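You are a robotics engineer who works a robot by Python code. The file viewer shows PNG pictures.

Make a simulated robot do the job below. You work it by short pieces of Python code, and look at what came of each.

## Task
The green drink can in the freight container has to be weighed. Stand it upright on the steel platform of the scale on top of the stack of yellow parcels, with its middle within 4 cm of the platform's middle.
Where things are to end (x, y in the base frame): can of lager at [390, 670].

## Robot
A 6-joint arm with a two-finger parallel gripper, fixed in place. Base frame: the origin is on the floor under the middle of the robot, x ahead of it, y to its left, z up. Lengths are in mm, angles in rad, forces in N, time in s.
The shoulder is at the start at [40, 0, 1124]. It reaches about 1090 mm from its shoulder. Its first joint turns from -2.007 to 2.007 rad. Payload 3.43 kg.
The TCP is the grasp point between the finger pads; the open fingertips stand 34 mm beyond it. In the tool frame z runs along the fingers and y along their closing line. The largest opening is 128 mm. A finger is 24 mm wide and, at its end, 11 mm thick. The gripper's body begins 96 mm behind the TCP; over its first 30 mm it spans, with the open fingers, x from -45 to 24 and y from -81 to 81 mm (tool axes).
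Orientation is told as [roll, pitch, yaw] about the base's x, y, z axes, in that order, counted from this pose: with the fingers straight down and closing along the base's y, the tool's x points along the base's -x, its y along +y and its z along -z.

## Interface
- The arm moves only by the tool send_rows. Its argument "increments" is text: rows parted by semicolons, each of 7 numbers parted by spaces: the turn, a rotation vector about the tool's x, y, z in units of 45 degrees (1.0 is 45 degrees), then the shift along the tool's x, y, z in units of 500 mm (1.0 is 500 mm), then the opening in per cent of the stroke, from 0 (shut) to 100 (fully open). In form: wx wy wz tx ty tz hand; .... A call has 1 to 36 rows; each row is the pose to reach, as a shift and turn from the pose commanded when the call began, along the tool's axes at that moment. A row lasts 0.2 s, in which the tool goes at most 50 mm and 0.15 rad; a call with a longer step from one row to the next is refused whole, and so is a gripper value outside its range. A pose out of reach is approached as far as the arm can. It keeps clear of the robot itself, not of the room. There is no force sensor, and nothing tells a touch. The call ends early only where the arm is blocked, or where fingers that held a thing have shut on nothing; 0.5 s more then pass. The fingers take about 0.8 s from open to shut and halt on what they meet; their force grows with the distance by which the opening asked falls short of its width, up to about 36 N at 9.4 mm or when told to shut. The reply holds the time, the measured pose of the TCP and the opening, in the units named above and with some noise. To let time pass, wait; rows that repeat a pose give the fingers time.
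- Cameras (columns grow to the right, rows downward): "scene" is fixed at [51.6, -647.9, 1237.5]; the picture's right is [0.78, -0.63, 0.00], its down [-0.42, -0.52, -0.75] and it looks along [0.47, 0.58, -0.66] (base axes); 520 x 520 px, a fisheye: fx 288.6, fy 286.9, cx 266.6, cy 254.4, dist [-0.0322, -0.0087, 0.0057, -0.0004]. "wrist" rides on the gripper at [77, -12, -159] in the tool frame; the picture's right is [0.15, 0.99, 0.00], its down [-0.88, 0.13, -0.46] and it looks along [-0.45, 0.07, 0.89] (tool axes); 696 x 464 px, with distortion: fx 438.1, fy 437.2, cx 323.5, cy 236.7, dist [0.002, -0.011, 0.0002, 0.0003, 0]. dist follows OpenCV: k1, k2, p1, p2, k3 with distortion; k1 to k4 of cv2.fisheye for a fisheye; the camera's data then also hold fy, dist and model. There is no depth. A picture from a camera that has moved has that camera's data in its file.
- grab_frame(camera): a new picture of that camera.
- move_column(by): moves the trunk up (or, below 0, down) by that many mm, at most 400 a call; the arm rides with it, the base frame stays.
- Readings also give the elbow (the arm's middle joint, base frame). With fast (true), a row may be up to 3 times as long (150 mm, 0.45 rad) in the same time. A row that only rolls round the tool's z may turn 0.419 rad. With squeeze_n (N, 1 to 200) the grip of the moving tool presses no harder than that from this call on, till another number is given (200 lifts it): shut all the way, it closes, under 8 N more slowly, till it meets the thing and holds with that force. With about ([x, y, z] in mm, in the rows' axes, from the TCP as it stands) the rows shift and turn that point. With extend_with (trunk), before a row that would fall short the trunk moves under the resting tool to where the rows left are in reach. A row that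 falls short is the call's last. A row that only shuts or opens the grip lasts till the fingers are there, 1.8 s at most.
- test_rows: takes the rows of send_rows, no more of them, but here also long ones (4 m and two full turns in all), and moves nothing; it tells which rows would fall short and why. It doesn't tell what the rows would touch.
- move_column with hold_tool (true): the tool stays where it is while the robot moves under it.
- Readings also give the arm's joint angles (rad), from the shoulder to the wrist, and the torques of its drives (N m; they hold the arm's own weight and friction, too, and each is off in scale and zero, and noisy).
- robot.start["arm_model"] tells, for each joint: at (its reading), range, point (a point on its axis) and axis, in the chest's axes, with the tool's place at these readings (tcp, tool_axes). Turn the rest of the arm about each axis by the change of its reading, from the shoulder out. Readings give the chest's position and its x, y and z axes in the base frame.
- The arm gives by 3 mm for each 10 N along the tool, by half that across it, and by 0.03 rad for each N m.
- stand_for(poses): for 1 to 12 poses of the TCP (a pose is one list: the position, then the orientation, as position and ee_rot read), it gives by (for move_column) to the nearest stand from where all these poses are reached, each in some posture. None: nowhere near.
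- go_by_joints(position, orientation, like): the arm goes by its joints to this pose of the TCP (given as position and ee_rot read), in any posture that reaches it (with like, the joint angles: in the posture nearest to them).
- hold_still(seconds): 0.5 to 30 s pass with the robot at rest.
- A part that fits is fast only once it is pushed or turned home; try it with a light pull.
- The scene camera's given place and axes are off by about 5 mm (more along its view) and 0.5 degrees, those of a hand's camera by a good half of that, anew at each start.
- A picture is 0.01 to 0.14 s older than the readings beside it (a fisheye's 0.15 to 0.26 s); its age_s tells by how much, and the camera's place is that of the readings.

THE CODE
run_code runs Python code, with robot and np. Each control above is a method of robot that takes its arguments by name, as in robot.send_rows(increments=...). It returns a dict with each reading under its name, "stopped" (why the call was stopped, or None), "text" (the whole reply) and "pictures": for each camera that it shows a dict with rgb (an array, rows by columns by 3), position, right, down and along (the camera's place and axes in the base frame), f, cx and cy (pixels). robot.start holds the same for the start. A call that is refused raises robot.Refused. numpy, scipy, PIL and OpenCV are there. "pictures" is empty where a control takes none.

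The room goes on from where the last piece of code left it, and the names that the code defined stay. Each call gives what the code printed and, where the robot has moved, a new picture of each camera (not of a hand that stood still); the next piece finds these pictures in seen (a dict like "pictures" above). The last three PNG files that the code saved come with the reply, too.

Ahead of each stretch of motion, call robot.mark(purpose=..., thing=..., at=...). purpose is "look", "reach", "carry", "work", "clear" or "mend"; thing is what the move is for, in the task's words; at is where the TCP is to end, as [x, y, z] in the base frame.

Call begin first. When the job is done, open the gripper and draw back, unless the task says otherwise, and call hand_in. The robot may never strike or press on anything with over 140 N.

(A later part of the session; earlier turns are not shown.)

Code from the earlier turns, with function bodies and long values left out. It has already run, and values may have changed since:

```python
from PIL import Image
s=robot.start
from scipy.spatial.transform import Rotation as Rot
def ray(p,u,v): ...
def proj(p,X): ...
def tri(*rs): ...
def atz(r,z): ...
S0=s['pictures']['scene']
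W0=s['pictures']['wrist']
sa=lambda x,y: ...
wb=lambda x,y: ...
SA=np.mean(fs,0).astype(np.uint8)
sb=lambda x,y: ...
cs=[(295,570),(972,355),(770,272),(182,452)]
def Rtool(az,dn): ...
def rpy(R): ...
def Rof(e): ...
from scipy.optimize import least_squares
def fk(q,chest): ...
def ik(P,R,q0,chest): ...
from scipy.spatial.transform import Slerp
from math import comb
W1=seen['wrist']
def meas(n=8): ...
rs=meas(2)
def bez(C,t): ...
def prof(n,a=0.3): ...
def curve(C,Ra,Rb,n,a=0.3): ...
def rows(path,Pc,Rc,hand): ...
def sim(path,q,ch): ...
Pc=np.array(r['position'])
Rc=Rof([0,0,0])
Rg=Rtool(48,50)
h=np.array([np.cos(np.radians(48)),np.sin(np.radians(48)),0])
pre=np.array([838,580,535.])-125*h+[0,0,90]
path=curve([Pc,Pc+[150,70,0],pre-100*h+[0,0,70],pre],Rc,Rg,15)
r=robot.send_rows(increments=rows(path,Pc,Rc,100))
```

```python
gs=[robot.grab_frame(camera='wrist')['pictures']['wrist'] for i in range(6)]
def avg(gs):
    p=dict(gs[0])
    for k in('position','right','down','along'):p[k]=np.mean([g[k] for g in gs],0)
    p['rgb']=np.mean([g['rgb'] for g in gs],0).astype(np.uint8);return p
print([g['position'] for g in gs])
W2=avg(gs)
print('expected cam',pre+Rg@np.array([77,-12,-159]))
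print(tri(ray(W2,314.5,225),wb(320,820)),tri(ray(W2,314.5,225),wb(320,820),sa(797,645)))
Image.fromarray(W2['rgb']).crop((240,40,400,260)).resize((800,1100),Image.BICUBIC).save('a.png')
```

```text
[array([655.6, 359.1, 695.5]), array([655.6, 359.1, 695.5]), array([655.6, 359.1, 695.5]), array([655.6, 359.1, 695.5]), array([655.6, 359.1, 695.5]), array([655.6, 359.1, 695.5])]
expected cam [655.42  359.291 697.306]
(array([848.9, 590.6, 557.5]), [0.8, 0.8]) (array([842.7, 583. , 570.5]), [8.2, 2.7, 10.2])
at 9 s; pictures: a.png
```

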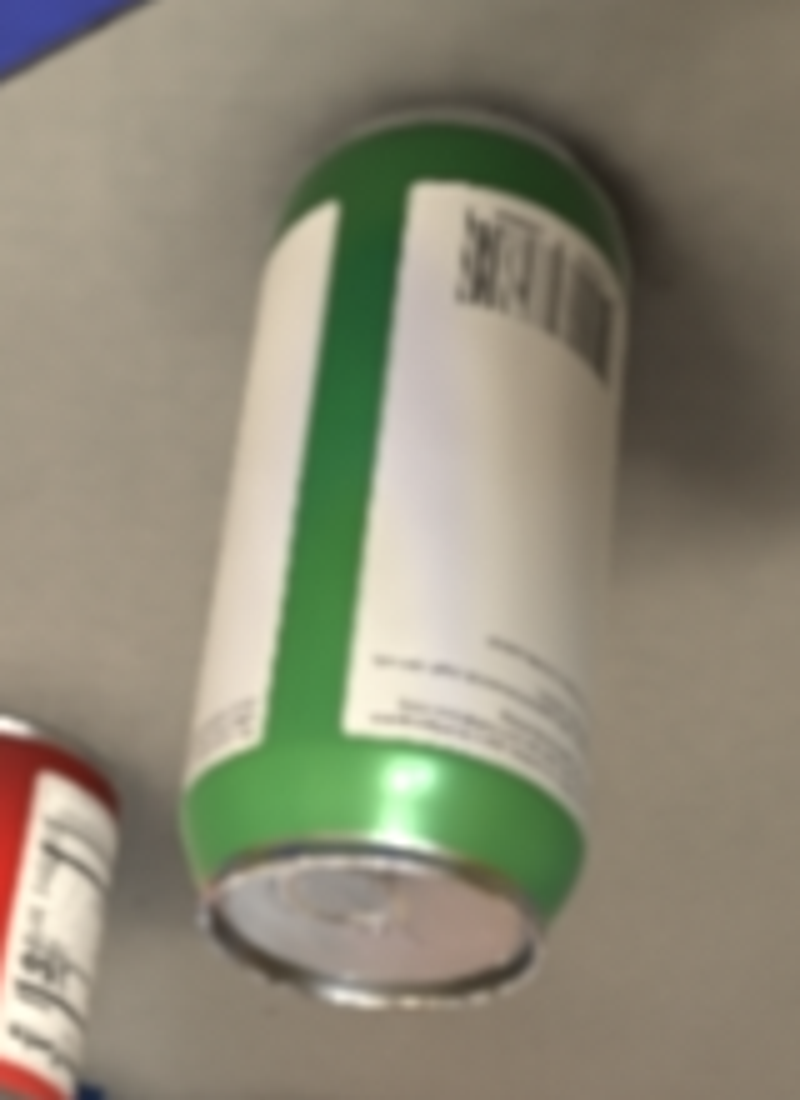

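```python
wc=lambda x,y:((x+.5)/5-.5+240,(y+.5)/5-.5+40)
def circ(x,y,z,r,n=360):
    a=np.linspace(0,2*np.pi,n);return np.c_[x+r*np.cos(a),y+r*np.sin(a),np.full(n,z)]
rim=[(197,915),(230,868),(300,845),(380,843),(460,860),(525,905),(547,950),(515,988),(440,1008),(360,1006),(280,987),(220,950)]
sides=[(262,270),(235,450),(205,650),(186,780),(630,290),(618,450),(600,660),(588,820)]
bot=[(340,133),(390,111),(450,106),(510,120),(560,148)]
def res(v,rad):
    x,y,zt,zb,rt=v;o=[]
    pr=proj(W2,circ(x,y,zt,rt,1500))
    o+=[np.min(np.linalg.norm(pr-wc(*p),axis=1)) for p in rim]
    pr=proj(W2,circ(x,y,zb+5,rad-1.5,1500))
    o+=[np.min(np.linalg.norm(pr-wc(*p),axis=1)) for p in bot]
    for p in sides:
        oo,d=ray(W2,*wc(*p));n=np.array([-d[1],d[0]]);n/=np.linalg.norm(n);o.append(abs(n@(np.array([x,y])-oo[:2]))-rad)
    return o
for rad in (29,31,33):
    f=least_squares(res,[849,590,557,420,26],args=(rad,));print(rad,f.x,np.std(f.fun),'W0',proj(W0,[f.x[:3],[*f.x[:2],f.x[3]]]).ravel(),'S0',proj(S0,[f.x[:3],[*f.x[:2],f.x[3]]]).ravel())
# width in the far views
def wid(a,b,X): return np.linalg.norm(a[1]-b[1])*np.linalg.norm(np.array(X)-a[0])
print('W0 width',wid(wb(228,752),wb(336,703),[849,591,490]))
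sc=lambda x,y:ray(S0,(x+.5)/14-.5+210,(y+.5)/14-.5+140)
print('S width',wid(sc(331,580),sc(497,575),[849,591,490]))
# finger tips as check of the camera's mount
Pm=np.array(r['position']);Rm=Rof(r['ee_rot'])
print(proj(W2,[Pm+Rm@np.array(t) for t in [(12,-64,34),(-12,-64,34),(12,64,34),(-12,64,34),(0,0,0)]]))
print(proj(W2,[pre+Rg@np.array(t) for t in [(12,-64,34),(-12,-64,34),(12,64,34),(-12,64,34),(0,0,0)]]))
print('cam in tool',Rm.T@(W2['position']-Pm), Rof(s['ee_rot']).T@(W0['position']-s['position']))
Image.fromarray(W2['rgb']).resize((1392,928),Image.BICUBIC).save('a.png')
Image.fromarray(W1['rgb']).resize((1392,928),Image.BICUBIC).save('b.png')
```

```text
29 [833.521 572.559 568.625 439.395  25.312] 0.49912419061528573 W0 [475.424 341.334 458.387 304.757] S0 [238.154 171.686 239.292 191.897]
31 [845.771 587.26  559.888 422.227  27.055] 0.5025926602014676 W0 [479.085 343.808 460.888 305.362] S0 [238.583 171.654 239.761 192.869]
33 [858.031 601.953 551.147 405.059  28.791] 0.5055868537033757 W0 [482.629 346.208 463.283 305.947] S0 [239.004 171.624 240.219 193.812]
W0 width 66.01483574240088
S width 67.34084760364895
[[184.334 149.566]
 [184.15  198.391]
 [459.103 188.59 ]
 [445.253 233.592]
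 [320.279 224.319]]
[[191.379 159.005]
 [190.91  207.461]
 [466.842 197.758]
 [452.666 242.581]
 [328.022 234.908]]
cam in tool [  75.487   -9.733 -159.979] [  76.     -12.184 -158.025]
at 9 s; pictures: a.png, b.png
```

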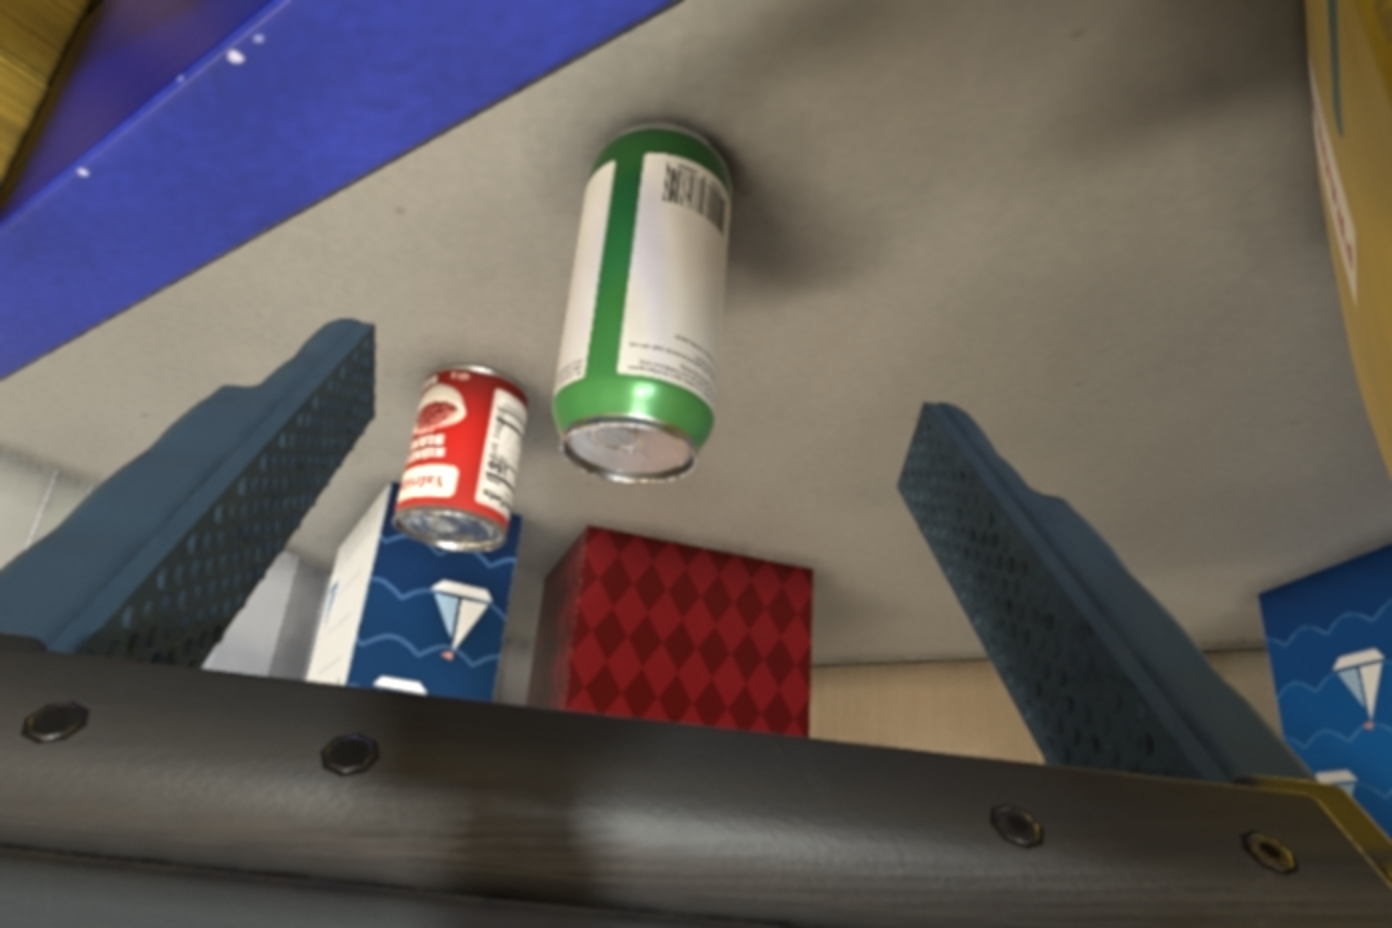

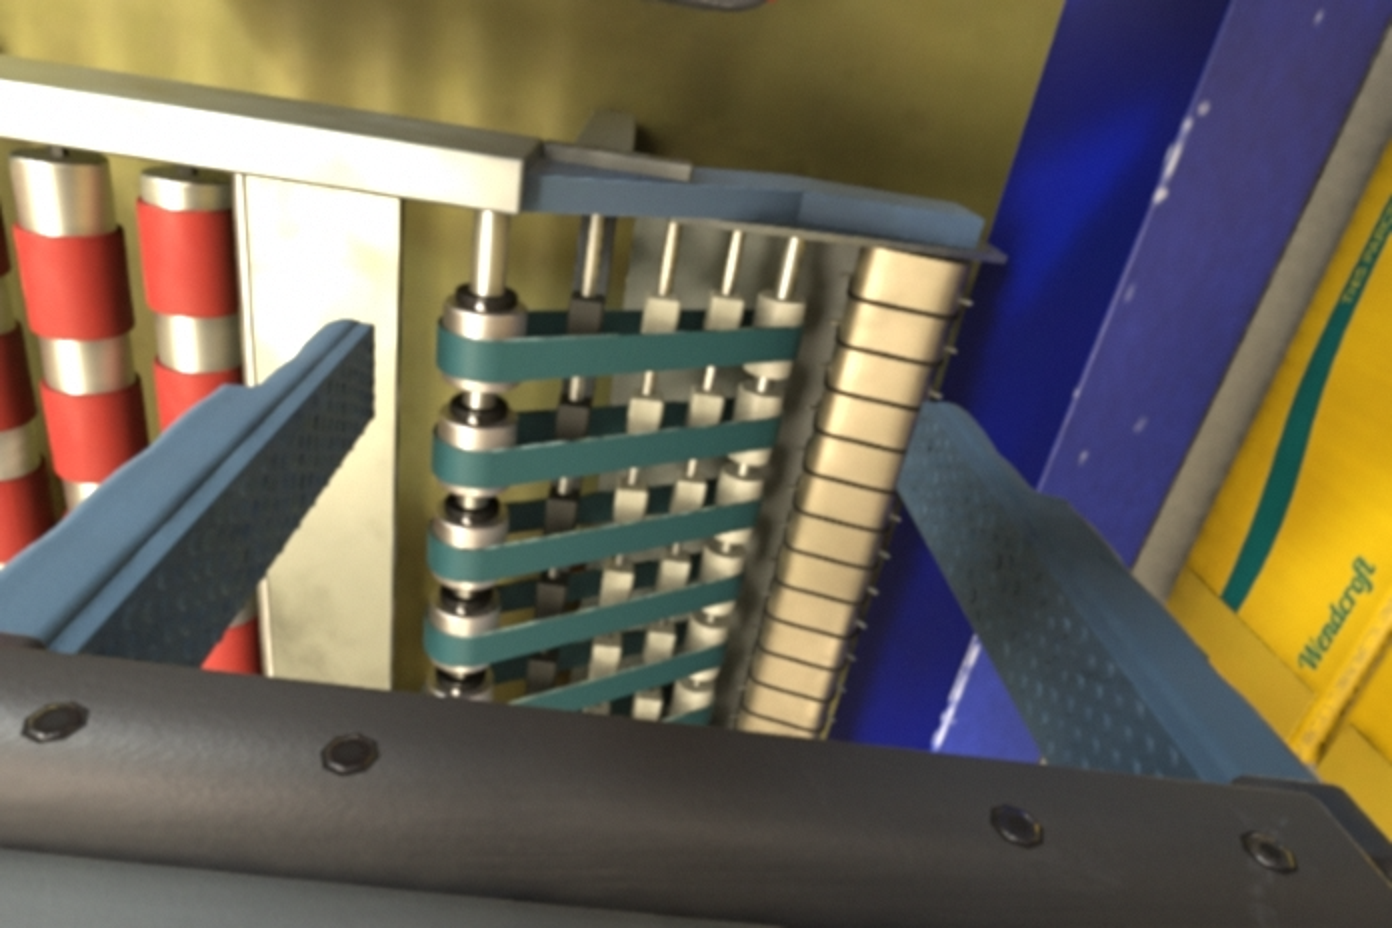

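```python
Pc=pre.copy();Rc=Rg.copy()
G=np.array([851.5,596,507.])
path=curve([Pc,G],Rc,Rg,8,0.4)
print(robot.test_rows(increments=rows(path,Pc,Rc,100))['text'])
sim(path,r['joint angles'],r['chest position'])
robot.mark(purpose="reach",thing="green drink can",at=G.round().tolist())
r=robot.send_rows(increments=rows(path,Pc,Rc,100));print(r['text']);Pc=G.copy()
```

```text
every row is in reach
[758. 492. 620.] [-0.64   0.6    0.     1.657  0.579  0.233 -0.719] 0.0 [651. 372. 812.] None
[770. 504. 606.] [-0.646  0.652  0.     1.603  0.563  0.232 -0.699] 0.0 [662. 385. 798.] 22
[786. 522. 587.] [-0.653  0.725  0.     1.523  0.533  0.235 -0.663] 0.0 [678. 402. 779.] 31
[803. 542. 566.] [-0.66   0.806  0.     1.429  0.489  0.245 -0.614] 0.0 [695. 422. 758.] 33
[820. 561. 545.] [-0.666  0.889  0.     1.324  0.438  0.261 -0.557] 0.0 [712. 441. 737.] 33
[836. 579. 526.] [-0.672  0.97   0.     1.215  0.387  0.285 -0.501] 0.0 [728. 459. 718.] 31
[847. 591. 512.] [-0.676  1.031  0.     1.129  0.351  0.307 -0.46 ] 0.0 [739. 471. 704.] 22
[852. 596. 507.] [-0.677  1.054 -0.     1.096  0.337  0.316 -0.445] 0.0 [744. 476. 699.] 8
time_s: 10.9
position: [852.8, 595.5, 506.0]
ee_rot: [0.0, -0.697, 0.837]
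finger_gap: 128.0
joint angles: [-0.677, 1.059, 0.0, 1.091, 0.328, 0.316, -0.435]
joint torques: [0.08, -38.36, -0.77, -10.63, 0.2, -0.96, -0.09]
elbow: [452.5, 241.7, 895.8]
joints allow a turn about the tool's z of: [3.491, -2.443]
trunk travel left (down, up): [-239.0, 551.0]
chest position: [151.5, 0.3, 723.1]
chest axes: [[1.0, 0.0, -0.0001], [0.0, 1.0, -0.0001], [0.0001, 0.0001, 1.0]]
at 11 s; pictures: scene, wrist
```

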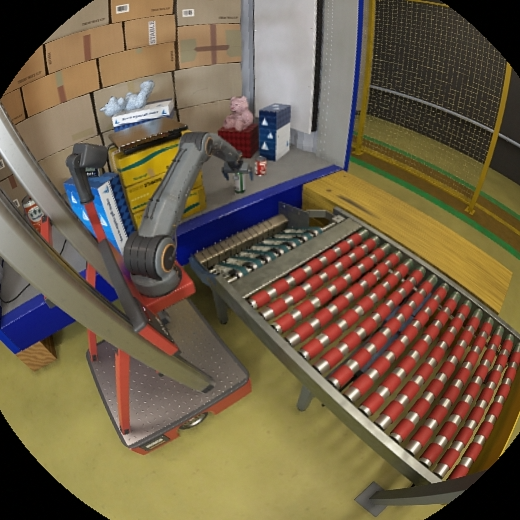

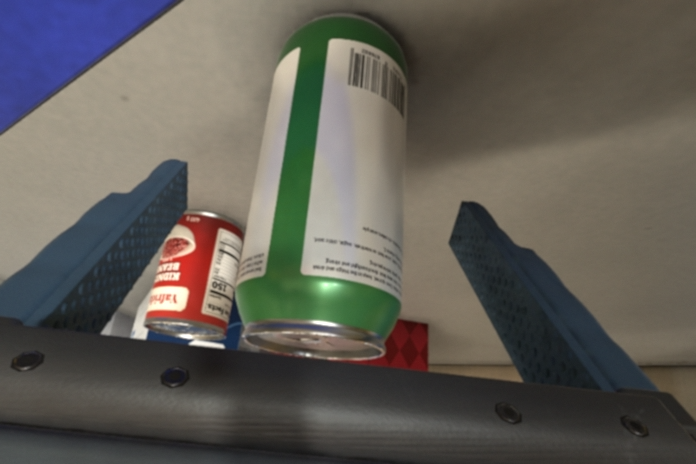

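```python
W3=seen['wrist'];r3=r
print(W3['position'],G+Rg@np.array([77,-12,-159]))
rim3=[(241,338),(252,326),(280,320),(320,322),(360,330),(385,349),(370,357),(330,359),(290,356),(260,349)]
sides3=[(275,72),(260,150),(247,220),(237,283),(408,90),(406,160),(404,230),(402,300)]
bot3=[(300,28),(320,16),(342,12),(365,17),(385,30)]
def res2(v,views):
    x,y,zt,zb,rt,rad=v;o=[]
    for W,ri,si,bo in views:
        pr=proj(W,circ(x,y,zt,rt,3000));o+=[np.min(np.linalg.norm(pr-p,axis=1)) for p in ri]
        pr=proj(W,circ(x,y,zb+5,rad-1.5,3000));o+=[np.min(np.linalg.norm(pr-p,axis=1)) for p in bo]
        for p in si:
            oo,d=ray(W,*p);n=np.array([-d[1],d[0]]);n/=np.linalg.norm(n);o.append(2*(abs(n@(np.array([x,y])-oo[:2]))-rad))
    return o
V2=(W2,[wc(*p) for p in rim],[wc(*p) for p in sides],[wc(*p) for p in bot]);V3=(W3,rim3,sides3,bot3)
f=least_squares(res2,[852,595,556,415,27,32],args=([V2,V3],));print(f.x,np.std(f.fun))
print(tri(ray(W2,*wc(411,184)),ray(W3,329,39)),tri(ray(W2,*wc(342,731)),ray(W3,301,273)))
```

```text
[752.1 468.3 578.7] [752.561 468.184 579.306]
[858.961 604.362 549.582 403.526  30.39   33.283] 1.7902141035329475
(array([840.5, 569.8, 432.1]), [0.8, 0.8]) (array([844. , 574.3, 532.8]), [0.8, 0.8])
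at 11 s; pictures: none, as the robot has not moved
```

```python
G2=np.array([857.5,603,505.])
path=[(G+(G2-G)*u,Rg) for u in (0.6,1,1)]
robot.mark(purpose="reach",thing="green drink can",at=G2.round().tolist())
r=robot.send_rows(increments=rows(path,Pc,Rc,[85,70,0]),squeeze_n=30);print(r['text']);Pc=G2.copy()
```

```text
time_s: 13.3
position: [857.7, 603.0, 505.0]
ee_rot: [0.0, -0.697, 0.837]
finger_gap: 65.1
joint angles: [-0.679, 1.086, 0.0, 1.042, 0.3, 0.337, -0.405]
joint torques: [0.23, -37.86, -1.0, -10.91, 0.1, -0.89, -0.05]
elbow: [457.7, 249.2, 883.0]
joints allow a turn about the tool's z of: [3.316, -2.618]
trunk travel left (down, up): [-239.0, 551.0]
chest position: [151.5, 0.3, 723.1]
chest axes: [[1.0, 0.0, -0.0001], [0.0, 1.0, -0.0001], [0.0001, 0.0001, 1.0]]
at 13 s; pictures: scene, wrist
```

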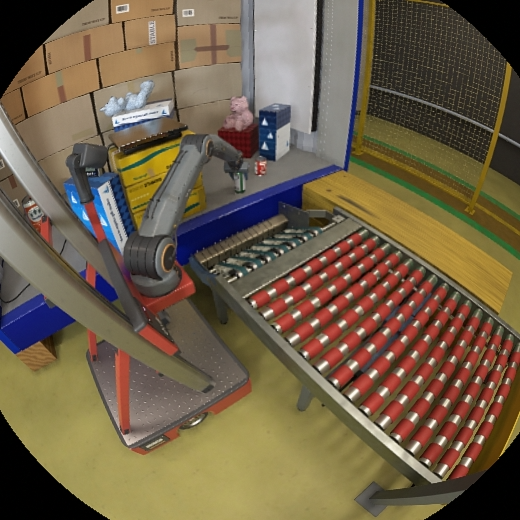

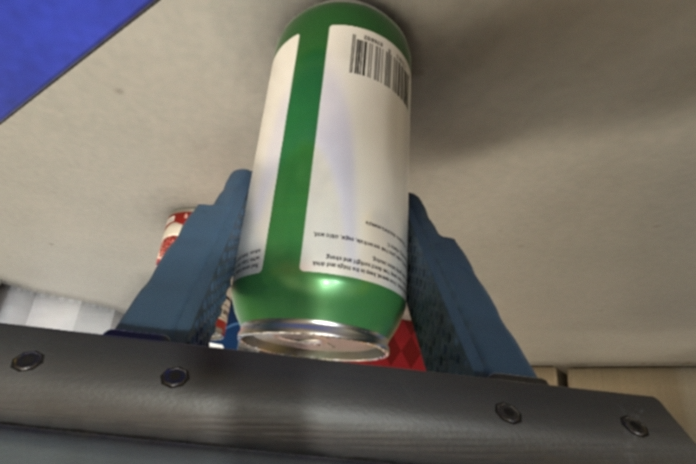

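```python
W4=seen['wrist']
Rp=Rtool(70,50);A=np.array([390,670,1062.])
C=[G2,G2+[0,0,160],[760,470,880],[735,420,1190],[480,620,1130],A]
path=curve(C,Rg,Rp,28,0.2)
# yaw follows the swing, not the lift
def azof(P): return np.degrees(np.arctan2(P[1],P[0]-151.5))
us=prof(28,0.2)
path=[(P,Rtool(48+22*np.clip((u-0.45)/0.55,0,1)**1.6,50)) for (P,_),u in zip(path,us)]
boxes=[([200,540,400],[635,900,850]),([225,510,840],[560,830,920])]
def clear(P,R):
    pts=[P+R@np.array([x,y,z]) for x in(-45,24) for y in(-81,81) for z in(-96,-150)]+[P+R@np.array([x,y,z]) for x in(-12,12) for y in(-50,50) for z in(34,-30)]+[P+R@np.array([100,y,-165]) for y in(-40,15)]
    pts+=list(circ(P[0],P[1],P[2]-101,33,16));pts=np.array(pts)
    return min(np.linalg.norm(np.maximum(0,np.maximum(np.array(a)-pts,pts-np.array(b))),axis=1).min() for a,b in boxes)
sim(path,r['joint angles'],r['chest position'])
print([round(clear(*p)) for p in path])
print(robot.test_rows(increments=rows(path,Pc,Rc,0))['text'])
```

```text
[857. 603. 510.] [-0.679  1.075  0.     1.046  0.306  0.344 -0.411] 0.0 [749. 483. 703.] None
[857. 602. 526.] [-0.679  1.051  0.     1.053  0.293  0.36  -0.397] 0.0 [749. 482. 718.] 16
[855. 599. 551.] [-0.678  1.009  0.     1.071  0.278  0.383 -0.382] 0.0 [747. 479. 743.] 25
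[851. 594. 582.] [-0.675  0.953  0.     1.1    0.264  0.409 -0.368] 0.0 [743. 474. 775.] 32
[844. 585. 618.] [-0.672  0.887  0.     1.136  0.252  0.439 -0.357] 0.0 [736. 466. 810.] 37
[836. 576. 654.] [-0.668  0.819  0.     1.172  0.241  0.472 -0.346] 0.0 [729. 456. 847.] 39
[828. 565. 691.] [-0.665  0.752  0.     1.202  0.23   0.508 -0.335] 0.0 [720. 445. 883.] 39
[818. 555. 727.] [-0.662  0.688  0.     1.226  0.218  0.548 -0.322] 0.0 [710. 435. 919.] 39
[807. 545. 763.] [-0.66   0.627  0.     1.241  0.206  0.592 -0.308] 0.0 [699. 425. 955.] 39
[796. 536. 799.] [-0.659  0.57   0.     1.249  0.192  0.64  -0.292] 0.0 [688. 416. 991.] 39
[783. 527. 834.] [-0.661  0.517  0.     1.249  0.178  0.692 -0.274] 0.0 [ 675.  407. 1027.] 39
[769. 520. 870.] [-0.665  0.468  0.     1.241  0.163  0.748 -0.253] 0.0 [ 661.  400. 1062.] 39
[754. 514. 905.] [-0.673  0.424  0.     1.225  0.147  0.807 -0.23 ] 0.0 [ 646.  394. 1097.] 39
[737. 510. 939.] [-0.683  0.386  0.     1.2    0.137  0.869 -0.214] 0.0 [ 630.  390. 1132.] 39
[717. 509. 973.] [-0.698  0.353  0.     1.168  0.129  0.933 -0.201] 0.0 [ 612.  387. 1165.] 39
[ 695.  510. 1005.] [-0.72   0.326  0.     1.13   0.121  0.997 -0.187] 0.0 [ 592.  386. 1197.] 39
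[ 670.  515. 1034.] [-0.749  0.304  0.     1.088  0.111  1.059 -0.17 ] 0.0 [ 570.  389. 1226.] 39
[ 642.  524. 1060.] [-0.787  0.288  0.     1.048  0.098  1.114 -0.149] 0.0 [ 545.  395. 1252.] 39
[ 612.  537. 1080.] [-0.835  0.277  0.     1.012  0.083  1.159 -0.124] 0.0 [ 518.  405. 1272.] 39
[ 580.  553. 1094.] [-0.89   0.27   0.     0.985  0.065  1.191 -0.096] 0.0 [ 490.  419. 1286.] 39
[ 546.  571. 1102.] [-0.95   0.266  0.     0.97   0.046  1.208 -0.068] 0.0 [ 462.  434. 1294.] 39
[ 513.  592. 1104.] [-1.012  0.264  0.     0.967  0.029  1.212 -0.043] 0.0 [ 434.  451. 1296.] 39
[ 481.  612. 1101.] [-1.072  0.265  0.     0.976  0.014  1.203 -0.021] 0.0 [ 407.  469. 1293.] 39
[ 451.  632. 1093.] [-1.127  0.266  0.     0.993  0.003  1.183 -0.005] 0.0 [ 382.  486. 1285.] 37
[ 425.  649. 1083.] [-1.173  0.268  0.     1.017 -0.003  1.158  0.005] 0.0 [ 362.  500. 1275.] 32
[ 406.  661. 1073.] [-1.205  0.268  0.     1.043 -0.006  1.132  0.009] 0.0 [ 347.  511. 1265.] 25
[ 394.  668. 1065.] [-1.224  0.267  0.     1.063 -0.007  1.113  0.01 ] 0.0 [ 338.  517. 1257.] 16
[ 390.  670. 1062.] [-1.231  0.267  0.     1.072 -0.006  1.105  0.01 ] 0.0 [ 335.  518. 1254.] 5
[85, 85, 83, 79, 72, 64, 56, 49, 46, 49, 58, 84, 89, 73, 60, 64, 79, 63, 62, 73, 81, 83, 80, 72, 62, 52, 44, 41]
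every row is in reach
at 13 s; pictures: scene, wrist
```

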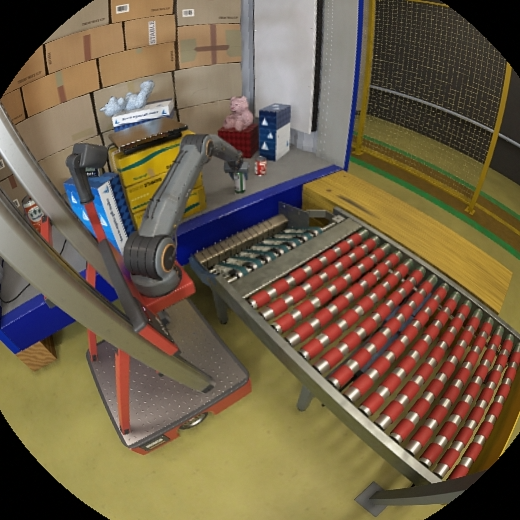

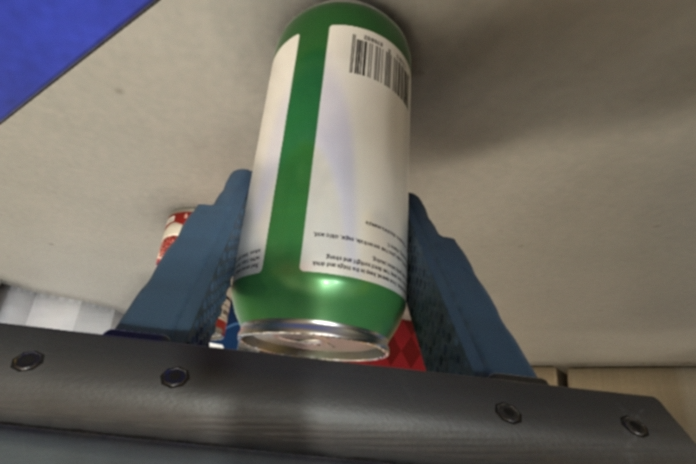

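```python
C=[G2,G2+[0,0,160],[800,460,880],[750,420,1210],[480,620,1130],A]
path=curve(C,Rg,Rp,28,0.2)
path=[(P,Rtool(48+22*np.clip((u-0.45)/0.55,0,1)**1.6,50)) for (P,_),u in zip(path,us)]
print([round(clear(*p)) for p in path])
t=robot.test_rows(increments=rows(path,Pc,Rc,0))['text'];print(t)
assert 'every row' in t
robot.mark(purpose="carry",thing="green drink can",at=A.tolist())
r=robot.send_rows(increments=rows(path,Pc,Rc,0));print(r['text'],rpy(Rp));Pc=A.copy();Rc=Rp.copy()
```

```text
[85, 85, 84, 81, 77, 71, 65, 60, 59, 64, 74, 99, 104, 88, 77, 81, 92, 76, 73, 80, 86, 87, 82, 73, 63, 52, 44, 41]
every row is in reach
time_s: 16.0
position: [804.6, 527.3, 819.3]
ee_rot: [-0.006, -0.696, 0.845]
finger_gap: 25.0
joint angles: [-0.642, 0.569, 0.0, 1.203, 0.195, 0.693, -0.305]
joint torques: [0.47, -31.09, -0.79, -11.57, 0.19, -0.86, -0.08]
elbow: [359.9, 154.7, 1054.1]
joints allow a turn about the tool's z of: [3.316, -2.618]
trunk travel left (down, up): [-239.0, 551.0]
chest position: [151.6, 0.3, 723.0]
chest axes: [[1.0, 0.0, -0.0002], [0.0, 1.0, -0.0002], [0.0002, 0.0002, 1.0]]
stopped in row 11: the held thing left the tool; the commanded pose is now the measured one [ 0.    -0.698  1.222]
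at 16 s; pictures: scene, wrist
```

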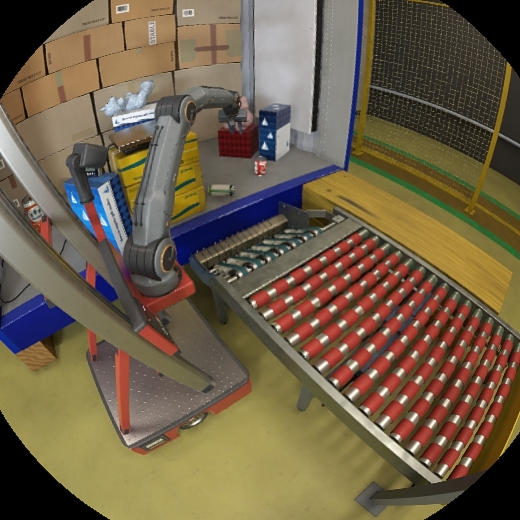

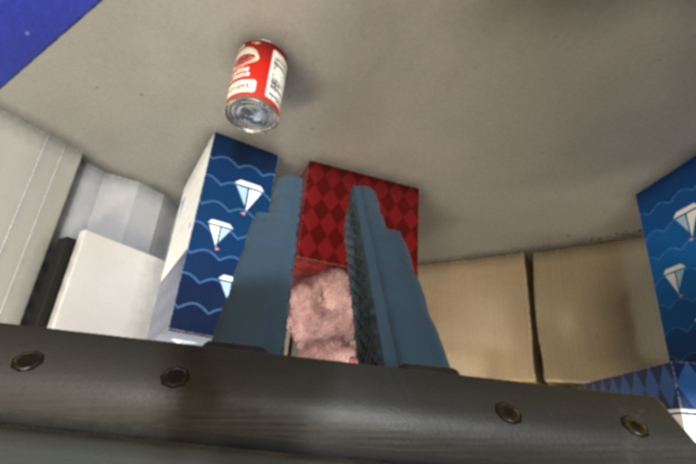

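```python
import time
rstop=r;W5=seen['wrist']
a0=r['pictures']['scene']['rgb'] if 'scene' in r['pictures'] else seen['scene']['rgb']
a1=seen['scene']['rgb']
time.sleep(2)
fs=[robot.grab_frame(camera='scene')['pictures']['scene']['rgb'].astype(float) for i in range(8)]
SB=np.mean(fs,0).astype(np.uint8)
box=(185,150,275,220)
ims=[np.array(Image.fromarray(a).crop(box).resize((720,560),Image.BICUBIC)) for a in (SA,a0,a1,SB)]
Image.fromarray(np.vstack([np.hstack(ims[:2]),np.hstack(ims[2:])])).save('a.png')
Image.fromarray(SB).crop((195,170,255,215)).resize((1200,900),Image.BICUBIC).save('b.png')
print(r['pictures'].keys())
if 'wrist' in r['pictures']: Image.fromarray(r['pictures']['wrist']['rgb']).save('c.png')
```

```text
dict_keys([])
at 16 s; pictures: a.png, b.png
```

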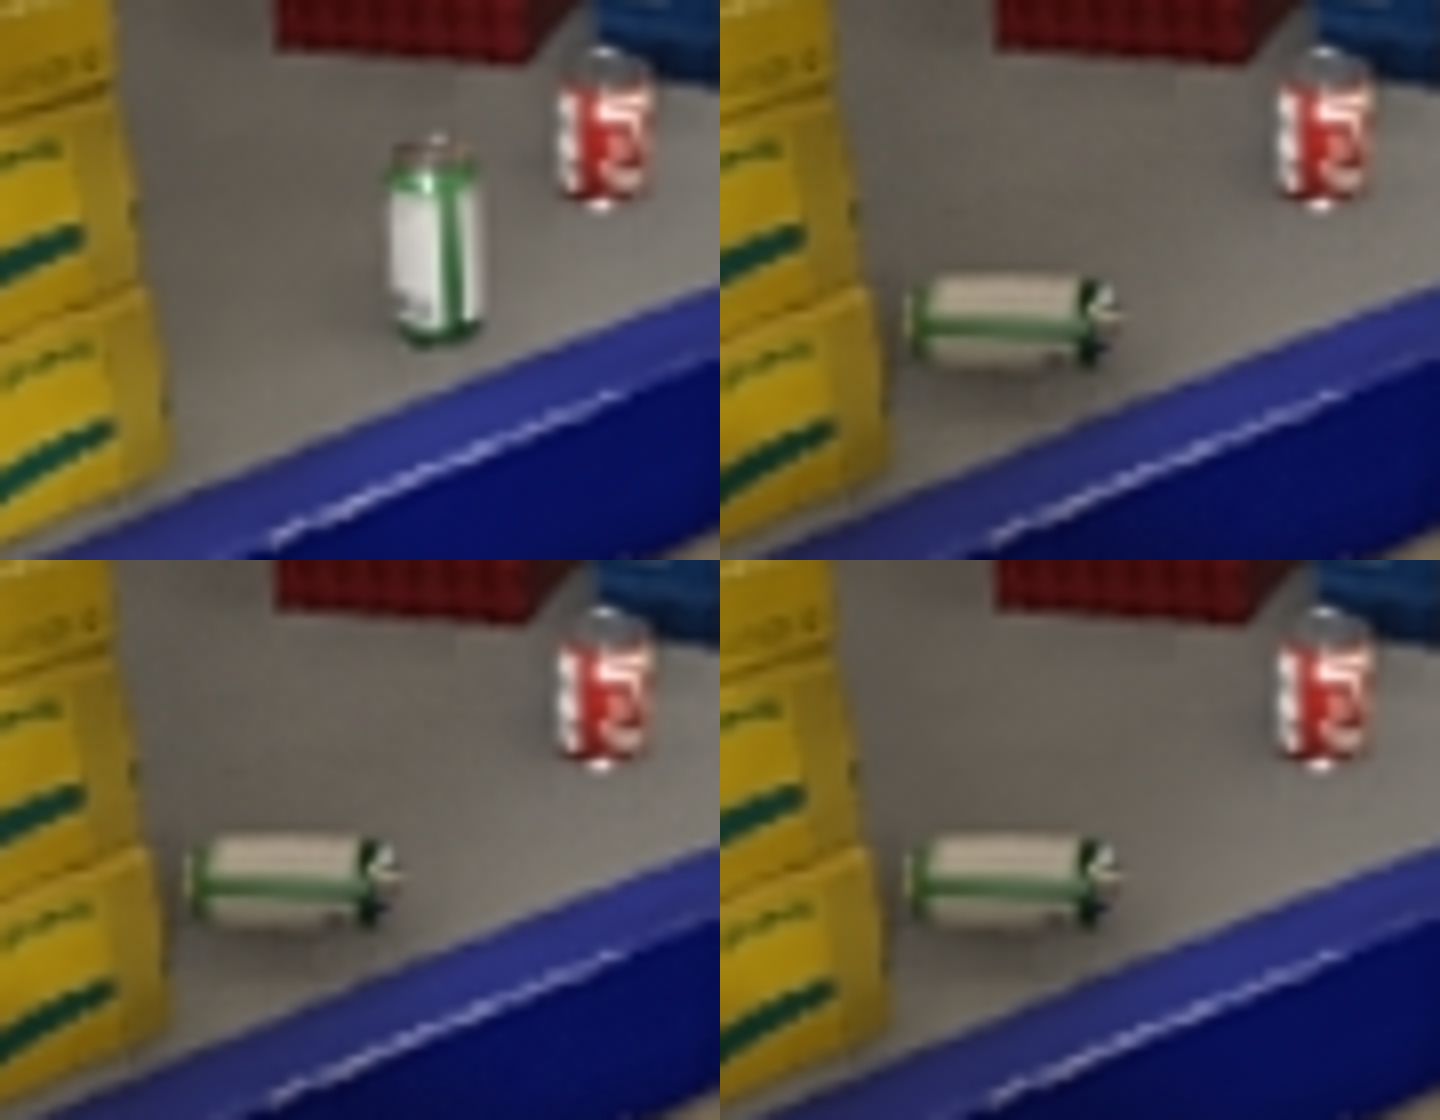

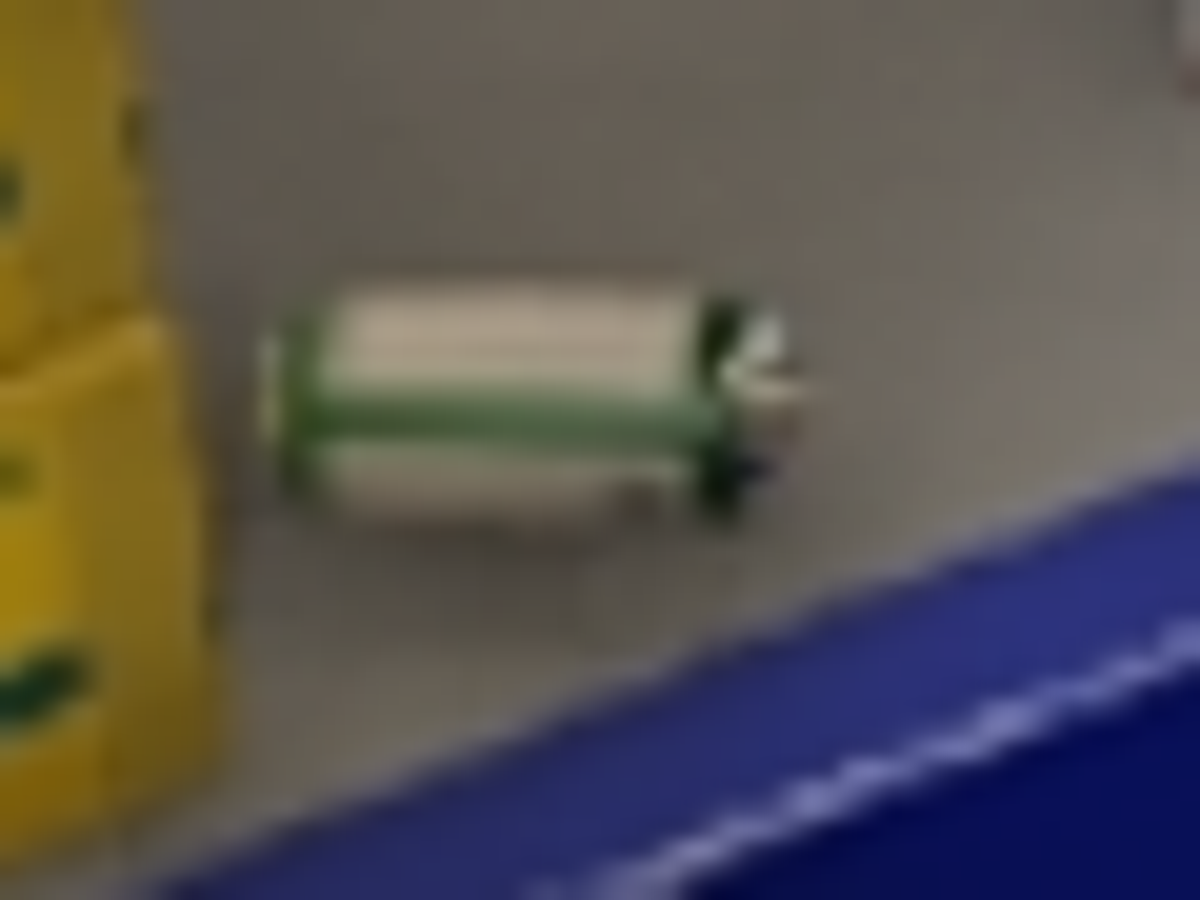

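```python
pts=[]
print('red box bottom right',X1:=tri(ray(W2,295,263.5),ray(W5,310,161)))
print('red box bottom left',X2:=tri(ray(W2,406,284),ray(W5,418,188),ray(W3,428,324)))
print('red can top',X3:=tri(ray(W2,225,263.5),ray(W5,252,114),ray(W3,186,328)))
print('blue box bottom',X4:=tri(ray(W2,196,242),ray(W5,216,132)))
sp=lambda x,y:((x+.5)/14-.5+210,(y+.5)/14-.5+140)
obs=[(X1[0],sp(572,254)),(X2[0],sp(132,230)),(X3[0],sp(708,260)),(X4[0],sp(917,300)),([858,603,550],sp(408,402))]
for X,u in obs: print(proj(S0,X)[0],np.array(u),proj(S0,X)[0]-u)
print('tip',proj(S0,[[349.5,179.4-75,1126-34]]),(100+692/9-.5,930/9-.5))
obs.append(([349.5,179.4-75,1126-34],(100+692/9-.5,930/9-.5)))
def adj(v):
    p=dict(S0);R=Rot.from_rotvec(v[:3]).as_matrix()
    for k in('right','down','along'):p[k]=R@S0[k]
    p['position']=S0['position']+v[3:];return p
f=least_squares(lambda v:np.r_[np.concatenate([proj(adj(v),X)[0]-u for X,u in obs])/0.6,v[:3]/0.009,v[3:]/5],np.zeros(6),x_scale=[.01]*3+[5]*3);print(f.x,f.fun)
S1=adj(f.x)
sd=lambda x,y:ray(S1,(x+.5)/20-.5+195,(y+.5)/20-.5+170)
a=atz(sd(305,392),437);b=atz(sd(758,405),437);print(a,b,np.linalg.norm(a-b),np.degrees(np.arctan2(*(a-b)[1::-1])))
print('stack corner',atz(sd(225,765),404))
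sb=lambda x,y:ray(S1,(x+.5)/10-.5+90,(y+.5)/10-.5+90)
for z in (890,900,905,910):
    P=np.array([atz(sb(*c),z) for c in cs]);print(z,P[:,:2].tolist(),P.mean(0))
print(tri(sb(972,355),wb(800,795)))
print([atz(ray(W2,*p),404) for p in [(653,0),(656,70),(665,130),(345,0),(0,190)]])
```

```text
red box bottom right (array([1197.2,  966.3,  409.9]), [0.8, 0.8])
red box bottom left (array([1054. , 1163.3,  405.6]), [2.1, 1.3, 0.9])
red can top (array([1097.5,  718. ,  509.7]), [2.1, 1.2, 1.0])
blue box bottom (array([1294. ,  802.1,  413.3]), [1.8, 1.8])
[250.396 160.734] [250.393 157.679] [0.003 3.055]
[219.987 158.873] [218.964 155.964] [1.023 2.908]
[260.206 161.683] [260.107 158.107] [0.099 3.576]
[274.988 163.777] [275.036 160.964] [-0.048  2.813]
[238.904 171.749] [238.679 168.25 ] [0.226 3.499]
tip [[178.369 106.484]] (176.38888888888889, 102.83333333333333)
[-0.006  0.008 -0.     3.958 -0.722 -4.513] [-0.48  -0.129  1.123 -0.166 -0.396  0.58  -0.468 -0.67  -0.376  0.469  0.601  0.134 -0.641  0.909 -0.03   0.792 -0.144 -0.903]
[706.2 686.4 437. ] [800.8 590.2 437. ] 134.9207174602921 134.51954350907184
stack corner [611.1 570.1 404. ]
890 [[238.3, 557.9], [561.9, 556.2], [568.4, 839.2], [238.1, 860.2]] [401.675 703.375 890.   ]
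900 [[232.9, 522.7], [547.1, 521.0], [553.5, 795.9], [232.8, 816.2]] [391.575 663.95  900.   ]
905 [[230.3, 505.1], [539.7, 503.5], [546.0, 774.2], [230.2, 794.2]] [386.55 644.25 905.  ]
910 [[227.6, 487.5], [532.4, 485.9], [538.5, 752.5], [227.5, 772.2]] [381.5   624.525 910.   ]
(array([548.6, 521.9, 900.1]), [1.1, 1.1])
[array([616.8, 648.2, 404. ]), array([617.6, 722.9, 404. ]), array([613.2, 814.4, 404. ]), array([799.9, 537.4, 404. ]), array([1452.,  532.,  404.])]
at 16 s; pictures: none, as the robot has not moved
```

```python
def aty(r_,y):
    o,d=r_;return (o+d*(y-o[1])/d[1]).round(1)
se=lambda x,y:ray(S1,(x+.5)/9-.5+100,(y+.5)/9-.5)
print('camera box',[(aty(se(*p),167)-[349.5,179.4,1126]).round() for p in [(270,385),(305,430),(350,335),(385,375),(322,322)]])
print('wrist width',wid(se(452,280),se(692,260),[349,179,1340]),wid(se(470,385),se(680,365),[349,179,1300]),'forearm',wid(se(370,140),se(440,-30),[290,145,1410]))
sa1=lambda x,y:ray(S1,(x+.5)/5-.5+80,(y+.5)/5-.5+40)
print('stack right corners',[aty(sa1(*p),565) for p in [(583,473),(597,603),(606,640),(617,730),(632,842)]])
print('stack front: sticker',tri(sa1(355,662),ray(W0,611,134)),'dots',tri(sa1(503,562),wb(714,470)))
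print('stack foot',[atz(ray(W1,*p),404) for p in [(590,285),(695,90)]],[atz(ray(W0,*p),404) for p in [(482,202),(540,25)]])
Image.fromarray(SB).crop((130,70,270,180)).resize((1260,990),Image.BICUBIC).save('a.png')
```

```text
camera box [array([-97., -12., 173.]), array([-87., -12., 155.]), array([-71., -12., 185.]), array([-60., -12., 168.]), array([-79., -12., 191.])]
wrist width 75.72222638120907 66.56377015592015 forearm 59.4507719752354
stack right corners [array([608.1, 565. , 829.3]), array([606.9, 565. , 691. ]), array([611.7, 565. , 648.2]), array([610.9, 565. , 544.4]), array([610. , 565. , 405.5])]
stack front: sticker (array([355. , 557.4, 720.4]), [1.4, 1.4]) dots (array([512.8, 553. , 769.3]), [1.7, 1.7])
stack foot [array([583.9, 560.7, 404. ]), array([333.2, 568.6, 404. ])] [array([584.9, 562.7, 404. ]), array([234. , 560.1, 404. ])]
at 16 s; pictures: a.png
```

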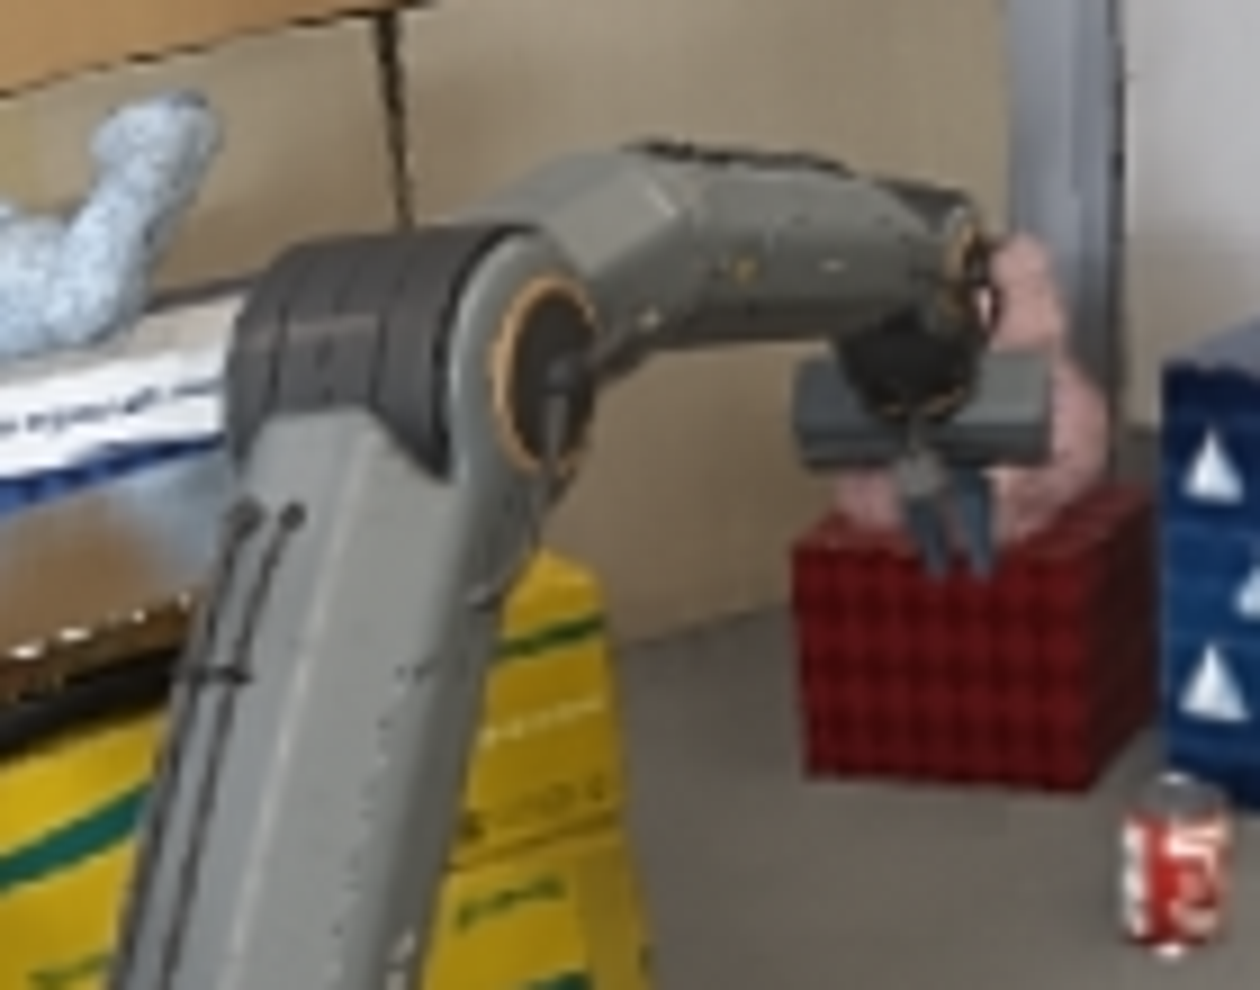

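```python
ch=np.array([151.6,0.3,723.0]);up=np.array([0,0,1.])
boxes=[([215,552,400],[616,880,835]),([228,518,835],[556,820,901])]
def bd(pts,rad=0):
    pts=np.atleast_2d(pts)
    return min(np.linalg.norm(np.maximum(0,np.maximum(np.array(a)-pts,pts-np.array(b))),axis=1).min() for a,b in boxes)-rad
def grid(xs,ys,zs): return np.array([[x,y,z] for x in np.linspace(*xs,4) for y in np.linspace(*ys,9) for z in np.linspace(*zs,5)])
BODY=grid((-45,24),(-81,81),(-150,-96));CAM=grid((55,100),(-30,6),(-195,-152));FING=grid((-12,12),(-78,78),(-96,34))
def clr(P,R,q,can=None):
    pts=fk(q,ch)[2];w=pts[5];e=pts[4]
    o=dict(fore=bd(np.linspace(e,w,30),45),wr=bd(np.linspace(w,P-150*R[:,2],10),42),body=bd(P+BODY@R.T),cam=bd(P+CAM@R.T),fing=bd(P+FING@R.T))
    if can is not None:o['can']=bd(P+can@R.T);o['canz']=(P+can@R.T)[:,2].min()
    return {k:int(v) for k,v in o.items()}
def Rfrom(a,z0,psi):
    psi=np.radians(psi);z=np.cos(psi)*z0+np.sin(psi)*a;x=np.cos(psi)*a-np.sin(psi)*z0;return np.c_[x,np.cross(z,x),z]
def hv(az): return np.array([np.cos(np.radians(az)),np.sin(np.radians(az)),0])
def grasp(c,az,phi,psi,s_,short=16):
    a=hv(az);z0=np.sin(np.radians(phi))*hv(az-90)-np.cos(np.radians(phi))*up;R=Rfrom(a,z0,psi)
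    return np.array(c)+s_*a-short*R[:,2],R
for phi,psi in [(12,5),(12,8),(14,8),(12,11)]:
    P,R=grasp([753,638,437],134.5,phi,psi,8)
    q,e=ik(P,R,np.array([-.8,1.3,0,.7,0,1,1.5]),ch);print(phi,psi,P,q,round(e,1),clr(P,R,q))
    for az in (90,105,120):
        R=Rfrom(up,hv(az),psi);P=np.array([390,668,900+81.])-16*R[:,2]
        q,e=ik(P,R,np.array([-1,.2,0,1.8,2,1,1]),ch);print('     place',az,q,round(e,1),clr(P,R,q))
Pc=np.array(rstop['position']);Rc=Rof(rstop['ee_rot'])
P,Rh=grasp([753,638,437],134.5,13,8,8);pre2=P-110*Rh[:,2]
path=curve([Pc,Pc+[0,20,-80],pre2-90*Rh[:,2],pre2],Rc,Rh,18,0.25)
def sim2(path,q,can=None):
    q=np.array(q,float);pr=None
    for P,R in path:
        q,e=ik(P,R,q,ch);print(P.round(),q.round(2),round(e,1),clr(P,R,q,can),'' if pr is None else (round(np.linalg.norm(P-pr[0])),round(Rot.from_matrix(R@pr[1].T).magnitude(),2)));pr=(P,R)
sim2(path,rstop['joint angles'])
print(robot.test_rows(increments=rows(path+[(P,Rh)],Pc,Rc,70))['text'])
```

```text
12 5 [746.006 640.389 452.591] [-0.799  1.272 -0.     0.661  0.098  0.999  1.539] 0.0 {'fore': 7, 'wr': 66, 'body': 43, 'cam': 21, 'fing': 58}
     place 90 [-1.035  0.105 -0.     2.     2.36   0.806  0.654] 0.0 {'fore': 84, 'wr': 25, 'body': 21, 'cam': 122, 'fing': 58}
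     place 105 [-0.929  0.206  0.     1.872  2.018  1.051  0.912] 0.0 {'fore': 76, 'wr': 24, 'body': 20, 'cam': 121, 'fing': 58}
     place 120 [-0.867  0.339  0.     1.687  1.807  1.305  1.069] 0.0 {'fore': 53, 'wr': 22, 'body': 20, 'cam': 119, 'fing': 58}
12 8 [746.604 639.809 452.498] [-0.782  1.275  0.     0.659  0.165  1.004  1.487] 0.0 {'fore': 19, 'wr': 76, 'body': 49, 'cam': 28, 'fing': 62}
     place 90 [-1.037  0.123  0.     2.015  2.423  0.871  0.595] 0.0 {'fore': 77, 'wr': 16, 'body': 14, 'cam': 113, 'fing': 52}
     place 105 [-0.931  0.221 -0.     1.887  2.081  1.097  0.858] 0.0 {'fore': 68, 'wr': 15, 'body': 12, 'cam': 112, 'fing': 52}
     place 120 [-0.87   0.352  0.     1.703  1.862  1.336  1.027] 0.0 {'fore': 44, 'wr': 13, 'body': 12, 'cam': 109, 'fing': 52}
14 8 [746.22  639.431 452.374] [-0.782  1.235  0.     0.744  0.174  0.925  1.471] 0.0 {'fore': 19, 'wr': 69, 'body': 45, 'cam': 23, 'fing': 60}
     place 90 [-1.037  0.123  0.     2.015  2.423  0.871  0.595] 0.0 {'fore': 77, 'wr': 16, 'body': 14, 'cam': 113, 'fing': 52}
     place 105 [-0.931  0.221 -0.     1.887  2.081  1.097  0.858] 0.0 {'fore': 68, 'wr': 15, 'body': 12, 'cam': 112, 'fing': 52}
     place 120 [-0.87   0.352  0.     1.703  1.862  1.336  1.027] 0.0 {'fore': 44, 'wr': 13, 'body': 12, 'cam': 109, 'fing': 52}
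12 11 [747.203 639.24  452.363] [-0.765  1.28   0.     0.653  0.23   1.013  1.436] 0.0 {'fore': 31, 'wr': 86, 'body': 55, 'cam': 36, 'fing': 67}
     place 90 [-1.04   0.143  0.     2.027  2.477  0.938  0.545] 0.0 {'fore': 70, 'wr': 8, 'body': 6, 'cam': 105, 'fing': 46}
     place 105 [-0.935  0.239  0.     1.9    2.139  1.145  0.809] 0.0 {'fore': 62, 'wr': 6, 'body': 4, 'cam': 103, 'fing': 46}
     place 120 [-0.873  0.367 -0.     1.717  1.916  1.37   0.989] 0.0 {'fore': 37, 'wr': 3, 'body': 4, 'cam': 99, 'fing': 46}
[805. 528. 816.] [-0.64  0.57  0.    1.2   0.19  0.69 -0.28] 0.0 {'fore': 161, 'wr': 141, 'body': 89, 'cam': 163, 'fing': 99} 
[804. 531. 807.] [-0.65  0.59  0.    1.2   0.16  0.7  -0.2 ] 0.0 {'fore': 154, 'wr': 134, 'body': 86, 'cam': 153, 'fing': 96} (10, 0.06)
[802. 535. 793.] [-0.66  0.6   0.    1.19  0.12  0.71 -0.08] 0.0 {'fore': 143, 'wr': 124, 'body': 82, 'cam': 138, 'fing': 93} (15, 0.09)
[799. 540. 776.] [-0.68  0.63  0.    1.18  0.09  0.72  0.06] 0.0 {'fore': 129, 'wr': 112, 'body': 78, 'cam': 119, 'fing': 92} (18, 0.11)
[794. 545. 758.] [-0.69  0.65  0.    1.17  0.05  0.74  0.21] 0.0 {'fore': 116, 'wr': 100, 'body': 76, 'cam': 98, 'fing': 93} (19, 0.12)
[788. 551. 741.] [-0.71  0.68  0.    1.16  0.03  0.76  0.35] 0.0 {'fore': 103, 'wr': 89, 'body': 74, 'cam': 78, 'fing': 96} (19, 0.12)
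[782. 557. 724.] [-0.72  0.7   0.    1.14  0.01  0.78  0.49] 0.0 {'fore': 90, 'wr': 79, 'body': 73, 'cam': 58, 'fing': 99} (19, 0.12)
[776. 563. 706.] [-0.73  0.73  0.    1.13  0.    0.81  0.61] 0.0 {'fore': 79, 'wr': 70, 'body': 75, 'cam': 38, 'fing': 103} (19, 0.12)
[769. 569. 689.] [-0.74  0.76  0.    1.11  0.    0.84  0.73] 0.0 {'fore': 69, 'wr': 62, 'body': 79, 'cam': 20, 'fing': 107} (19, 0.12)
[763. 575. 672.] [-0.75  0.79  0.    1.08  0.01  0.86  0.85] 0.0 {'fore': 60, 'wr': 56, 'body': 82, 'cam': 5, 'fing': 108} (19, 0.12)
[757. 581. 655.] [-0.76  0.82  0.    1.06  0.02  0.89  0.96] 0.0 {'fore': 53, 'wr': 51, 'body': 80, 'cam': 0, 'fing': 102} (19, 0.12)
[751. 587. 638.] [-0.77  0.86  0.    1.04  0.04  0.91  1.06] 0.0 {'fore': 46, 'wr': 48, 'body': 75, 'cam': 0, 'fing': 94} (19, 0.12)
[746. 593. 620.] [-0.77  0.89  0.    1.01  0.06  0.94  1.16] 0.0 {'fore': 37, 'wr': 47, 'body': 69, 'cam': 0, 'fing': 84} (19, 0.12)
[742. 599. 602.] [-0.77  0.93  0.    0.97  0.09  0.96  1.25] 0.0 {'fore': 32, 'wr': 49, 'body': 61, 'cam': 0, 'fing': 73} (19, 0.12)
[740. 604. 585.] [-0.77  0.97  0.    0.94  0.12  0.98  1.34] 0.0 {'fore': 29, 'wr': 54, 'body': 51, 'cam': 3, 'fing': 64} (18, 0.11)
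[739. 608. 571.] [-0.77  1.   -0.    0.91  0.15  1.    1.41] 0.0 {'fore': 30, 'wr': 60, 'body': 46, 'cam': 11, 'fing': 58} (15, 0.09)
[739. 611. 562.] [-0.76  1.03 -0.    0.88  0.16  1.01  1.45] 0.0 {'fore': 32, 'wr': 64, 'body': 44, 'cam': 16, 'fing': 56} (10, 0.06)
[740. 612. 559.] [-0.76  1.04 -0.    0.87  0.17  1.01  1.47] 0.0 {'fore': 33, 'wr': 66, 'body': 43, 'cam': 19, 'fing': 55} (3, 0.02)
every row is in reach
at 16 s; pictures: scene, wrist
```

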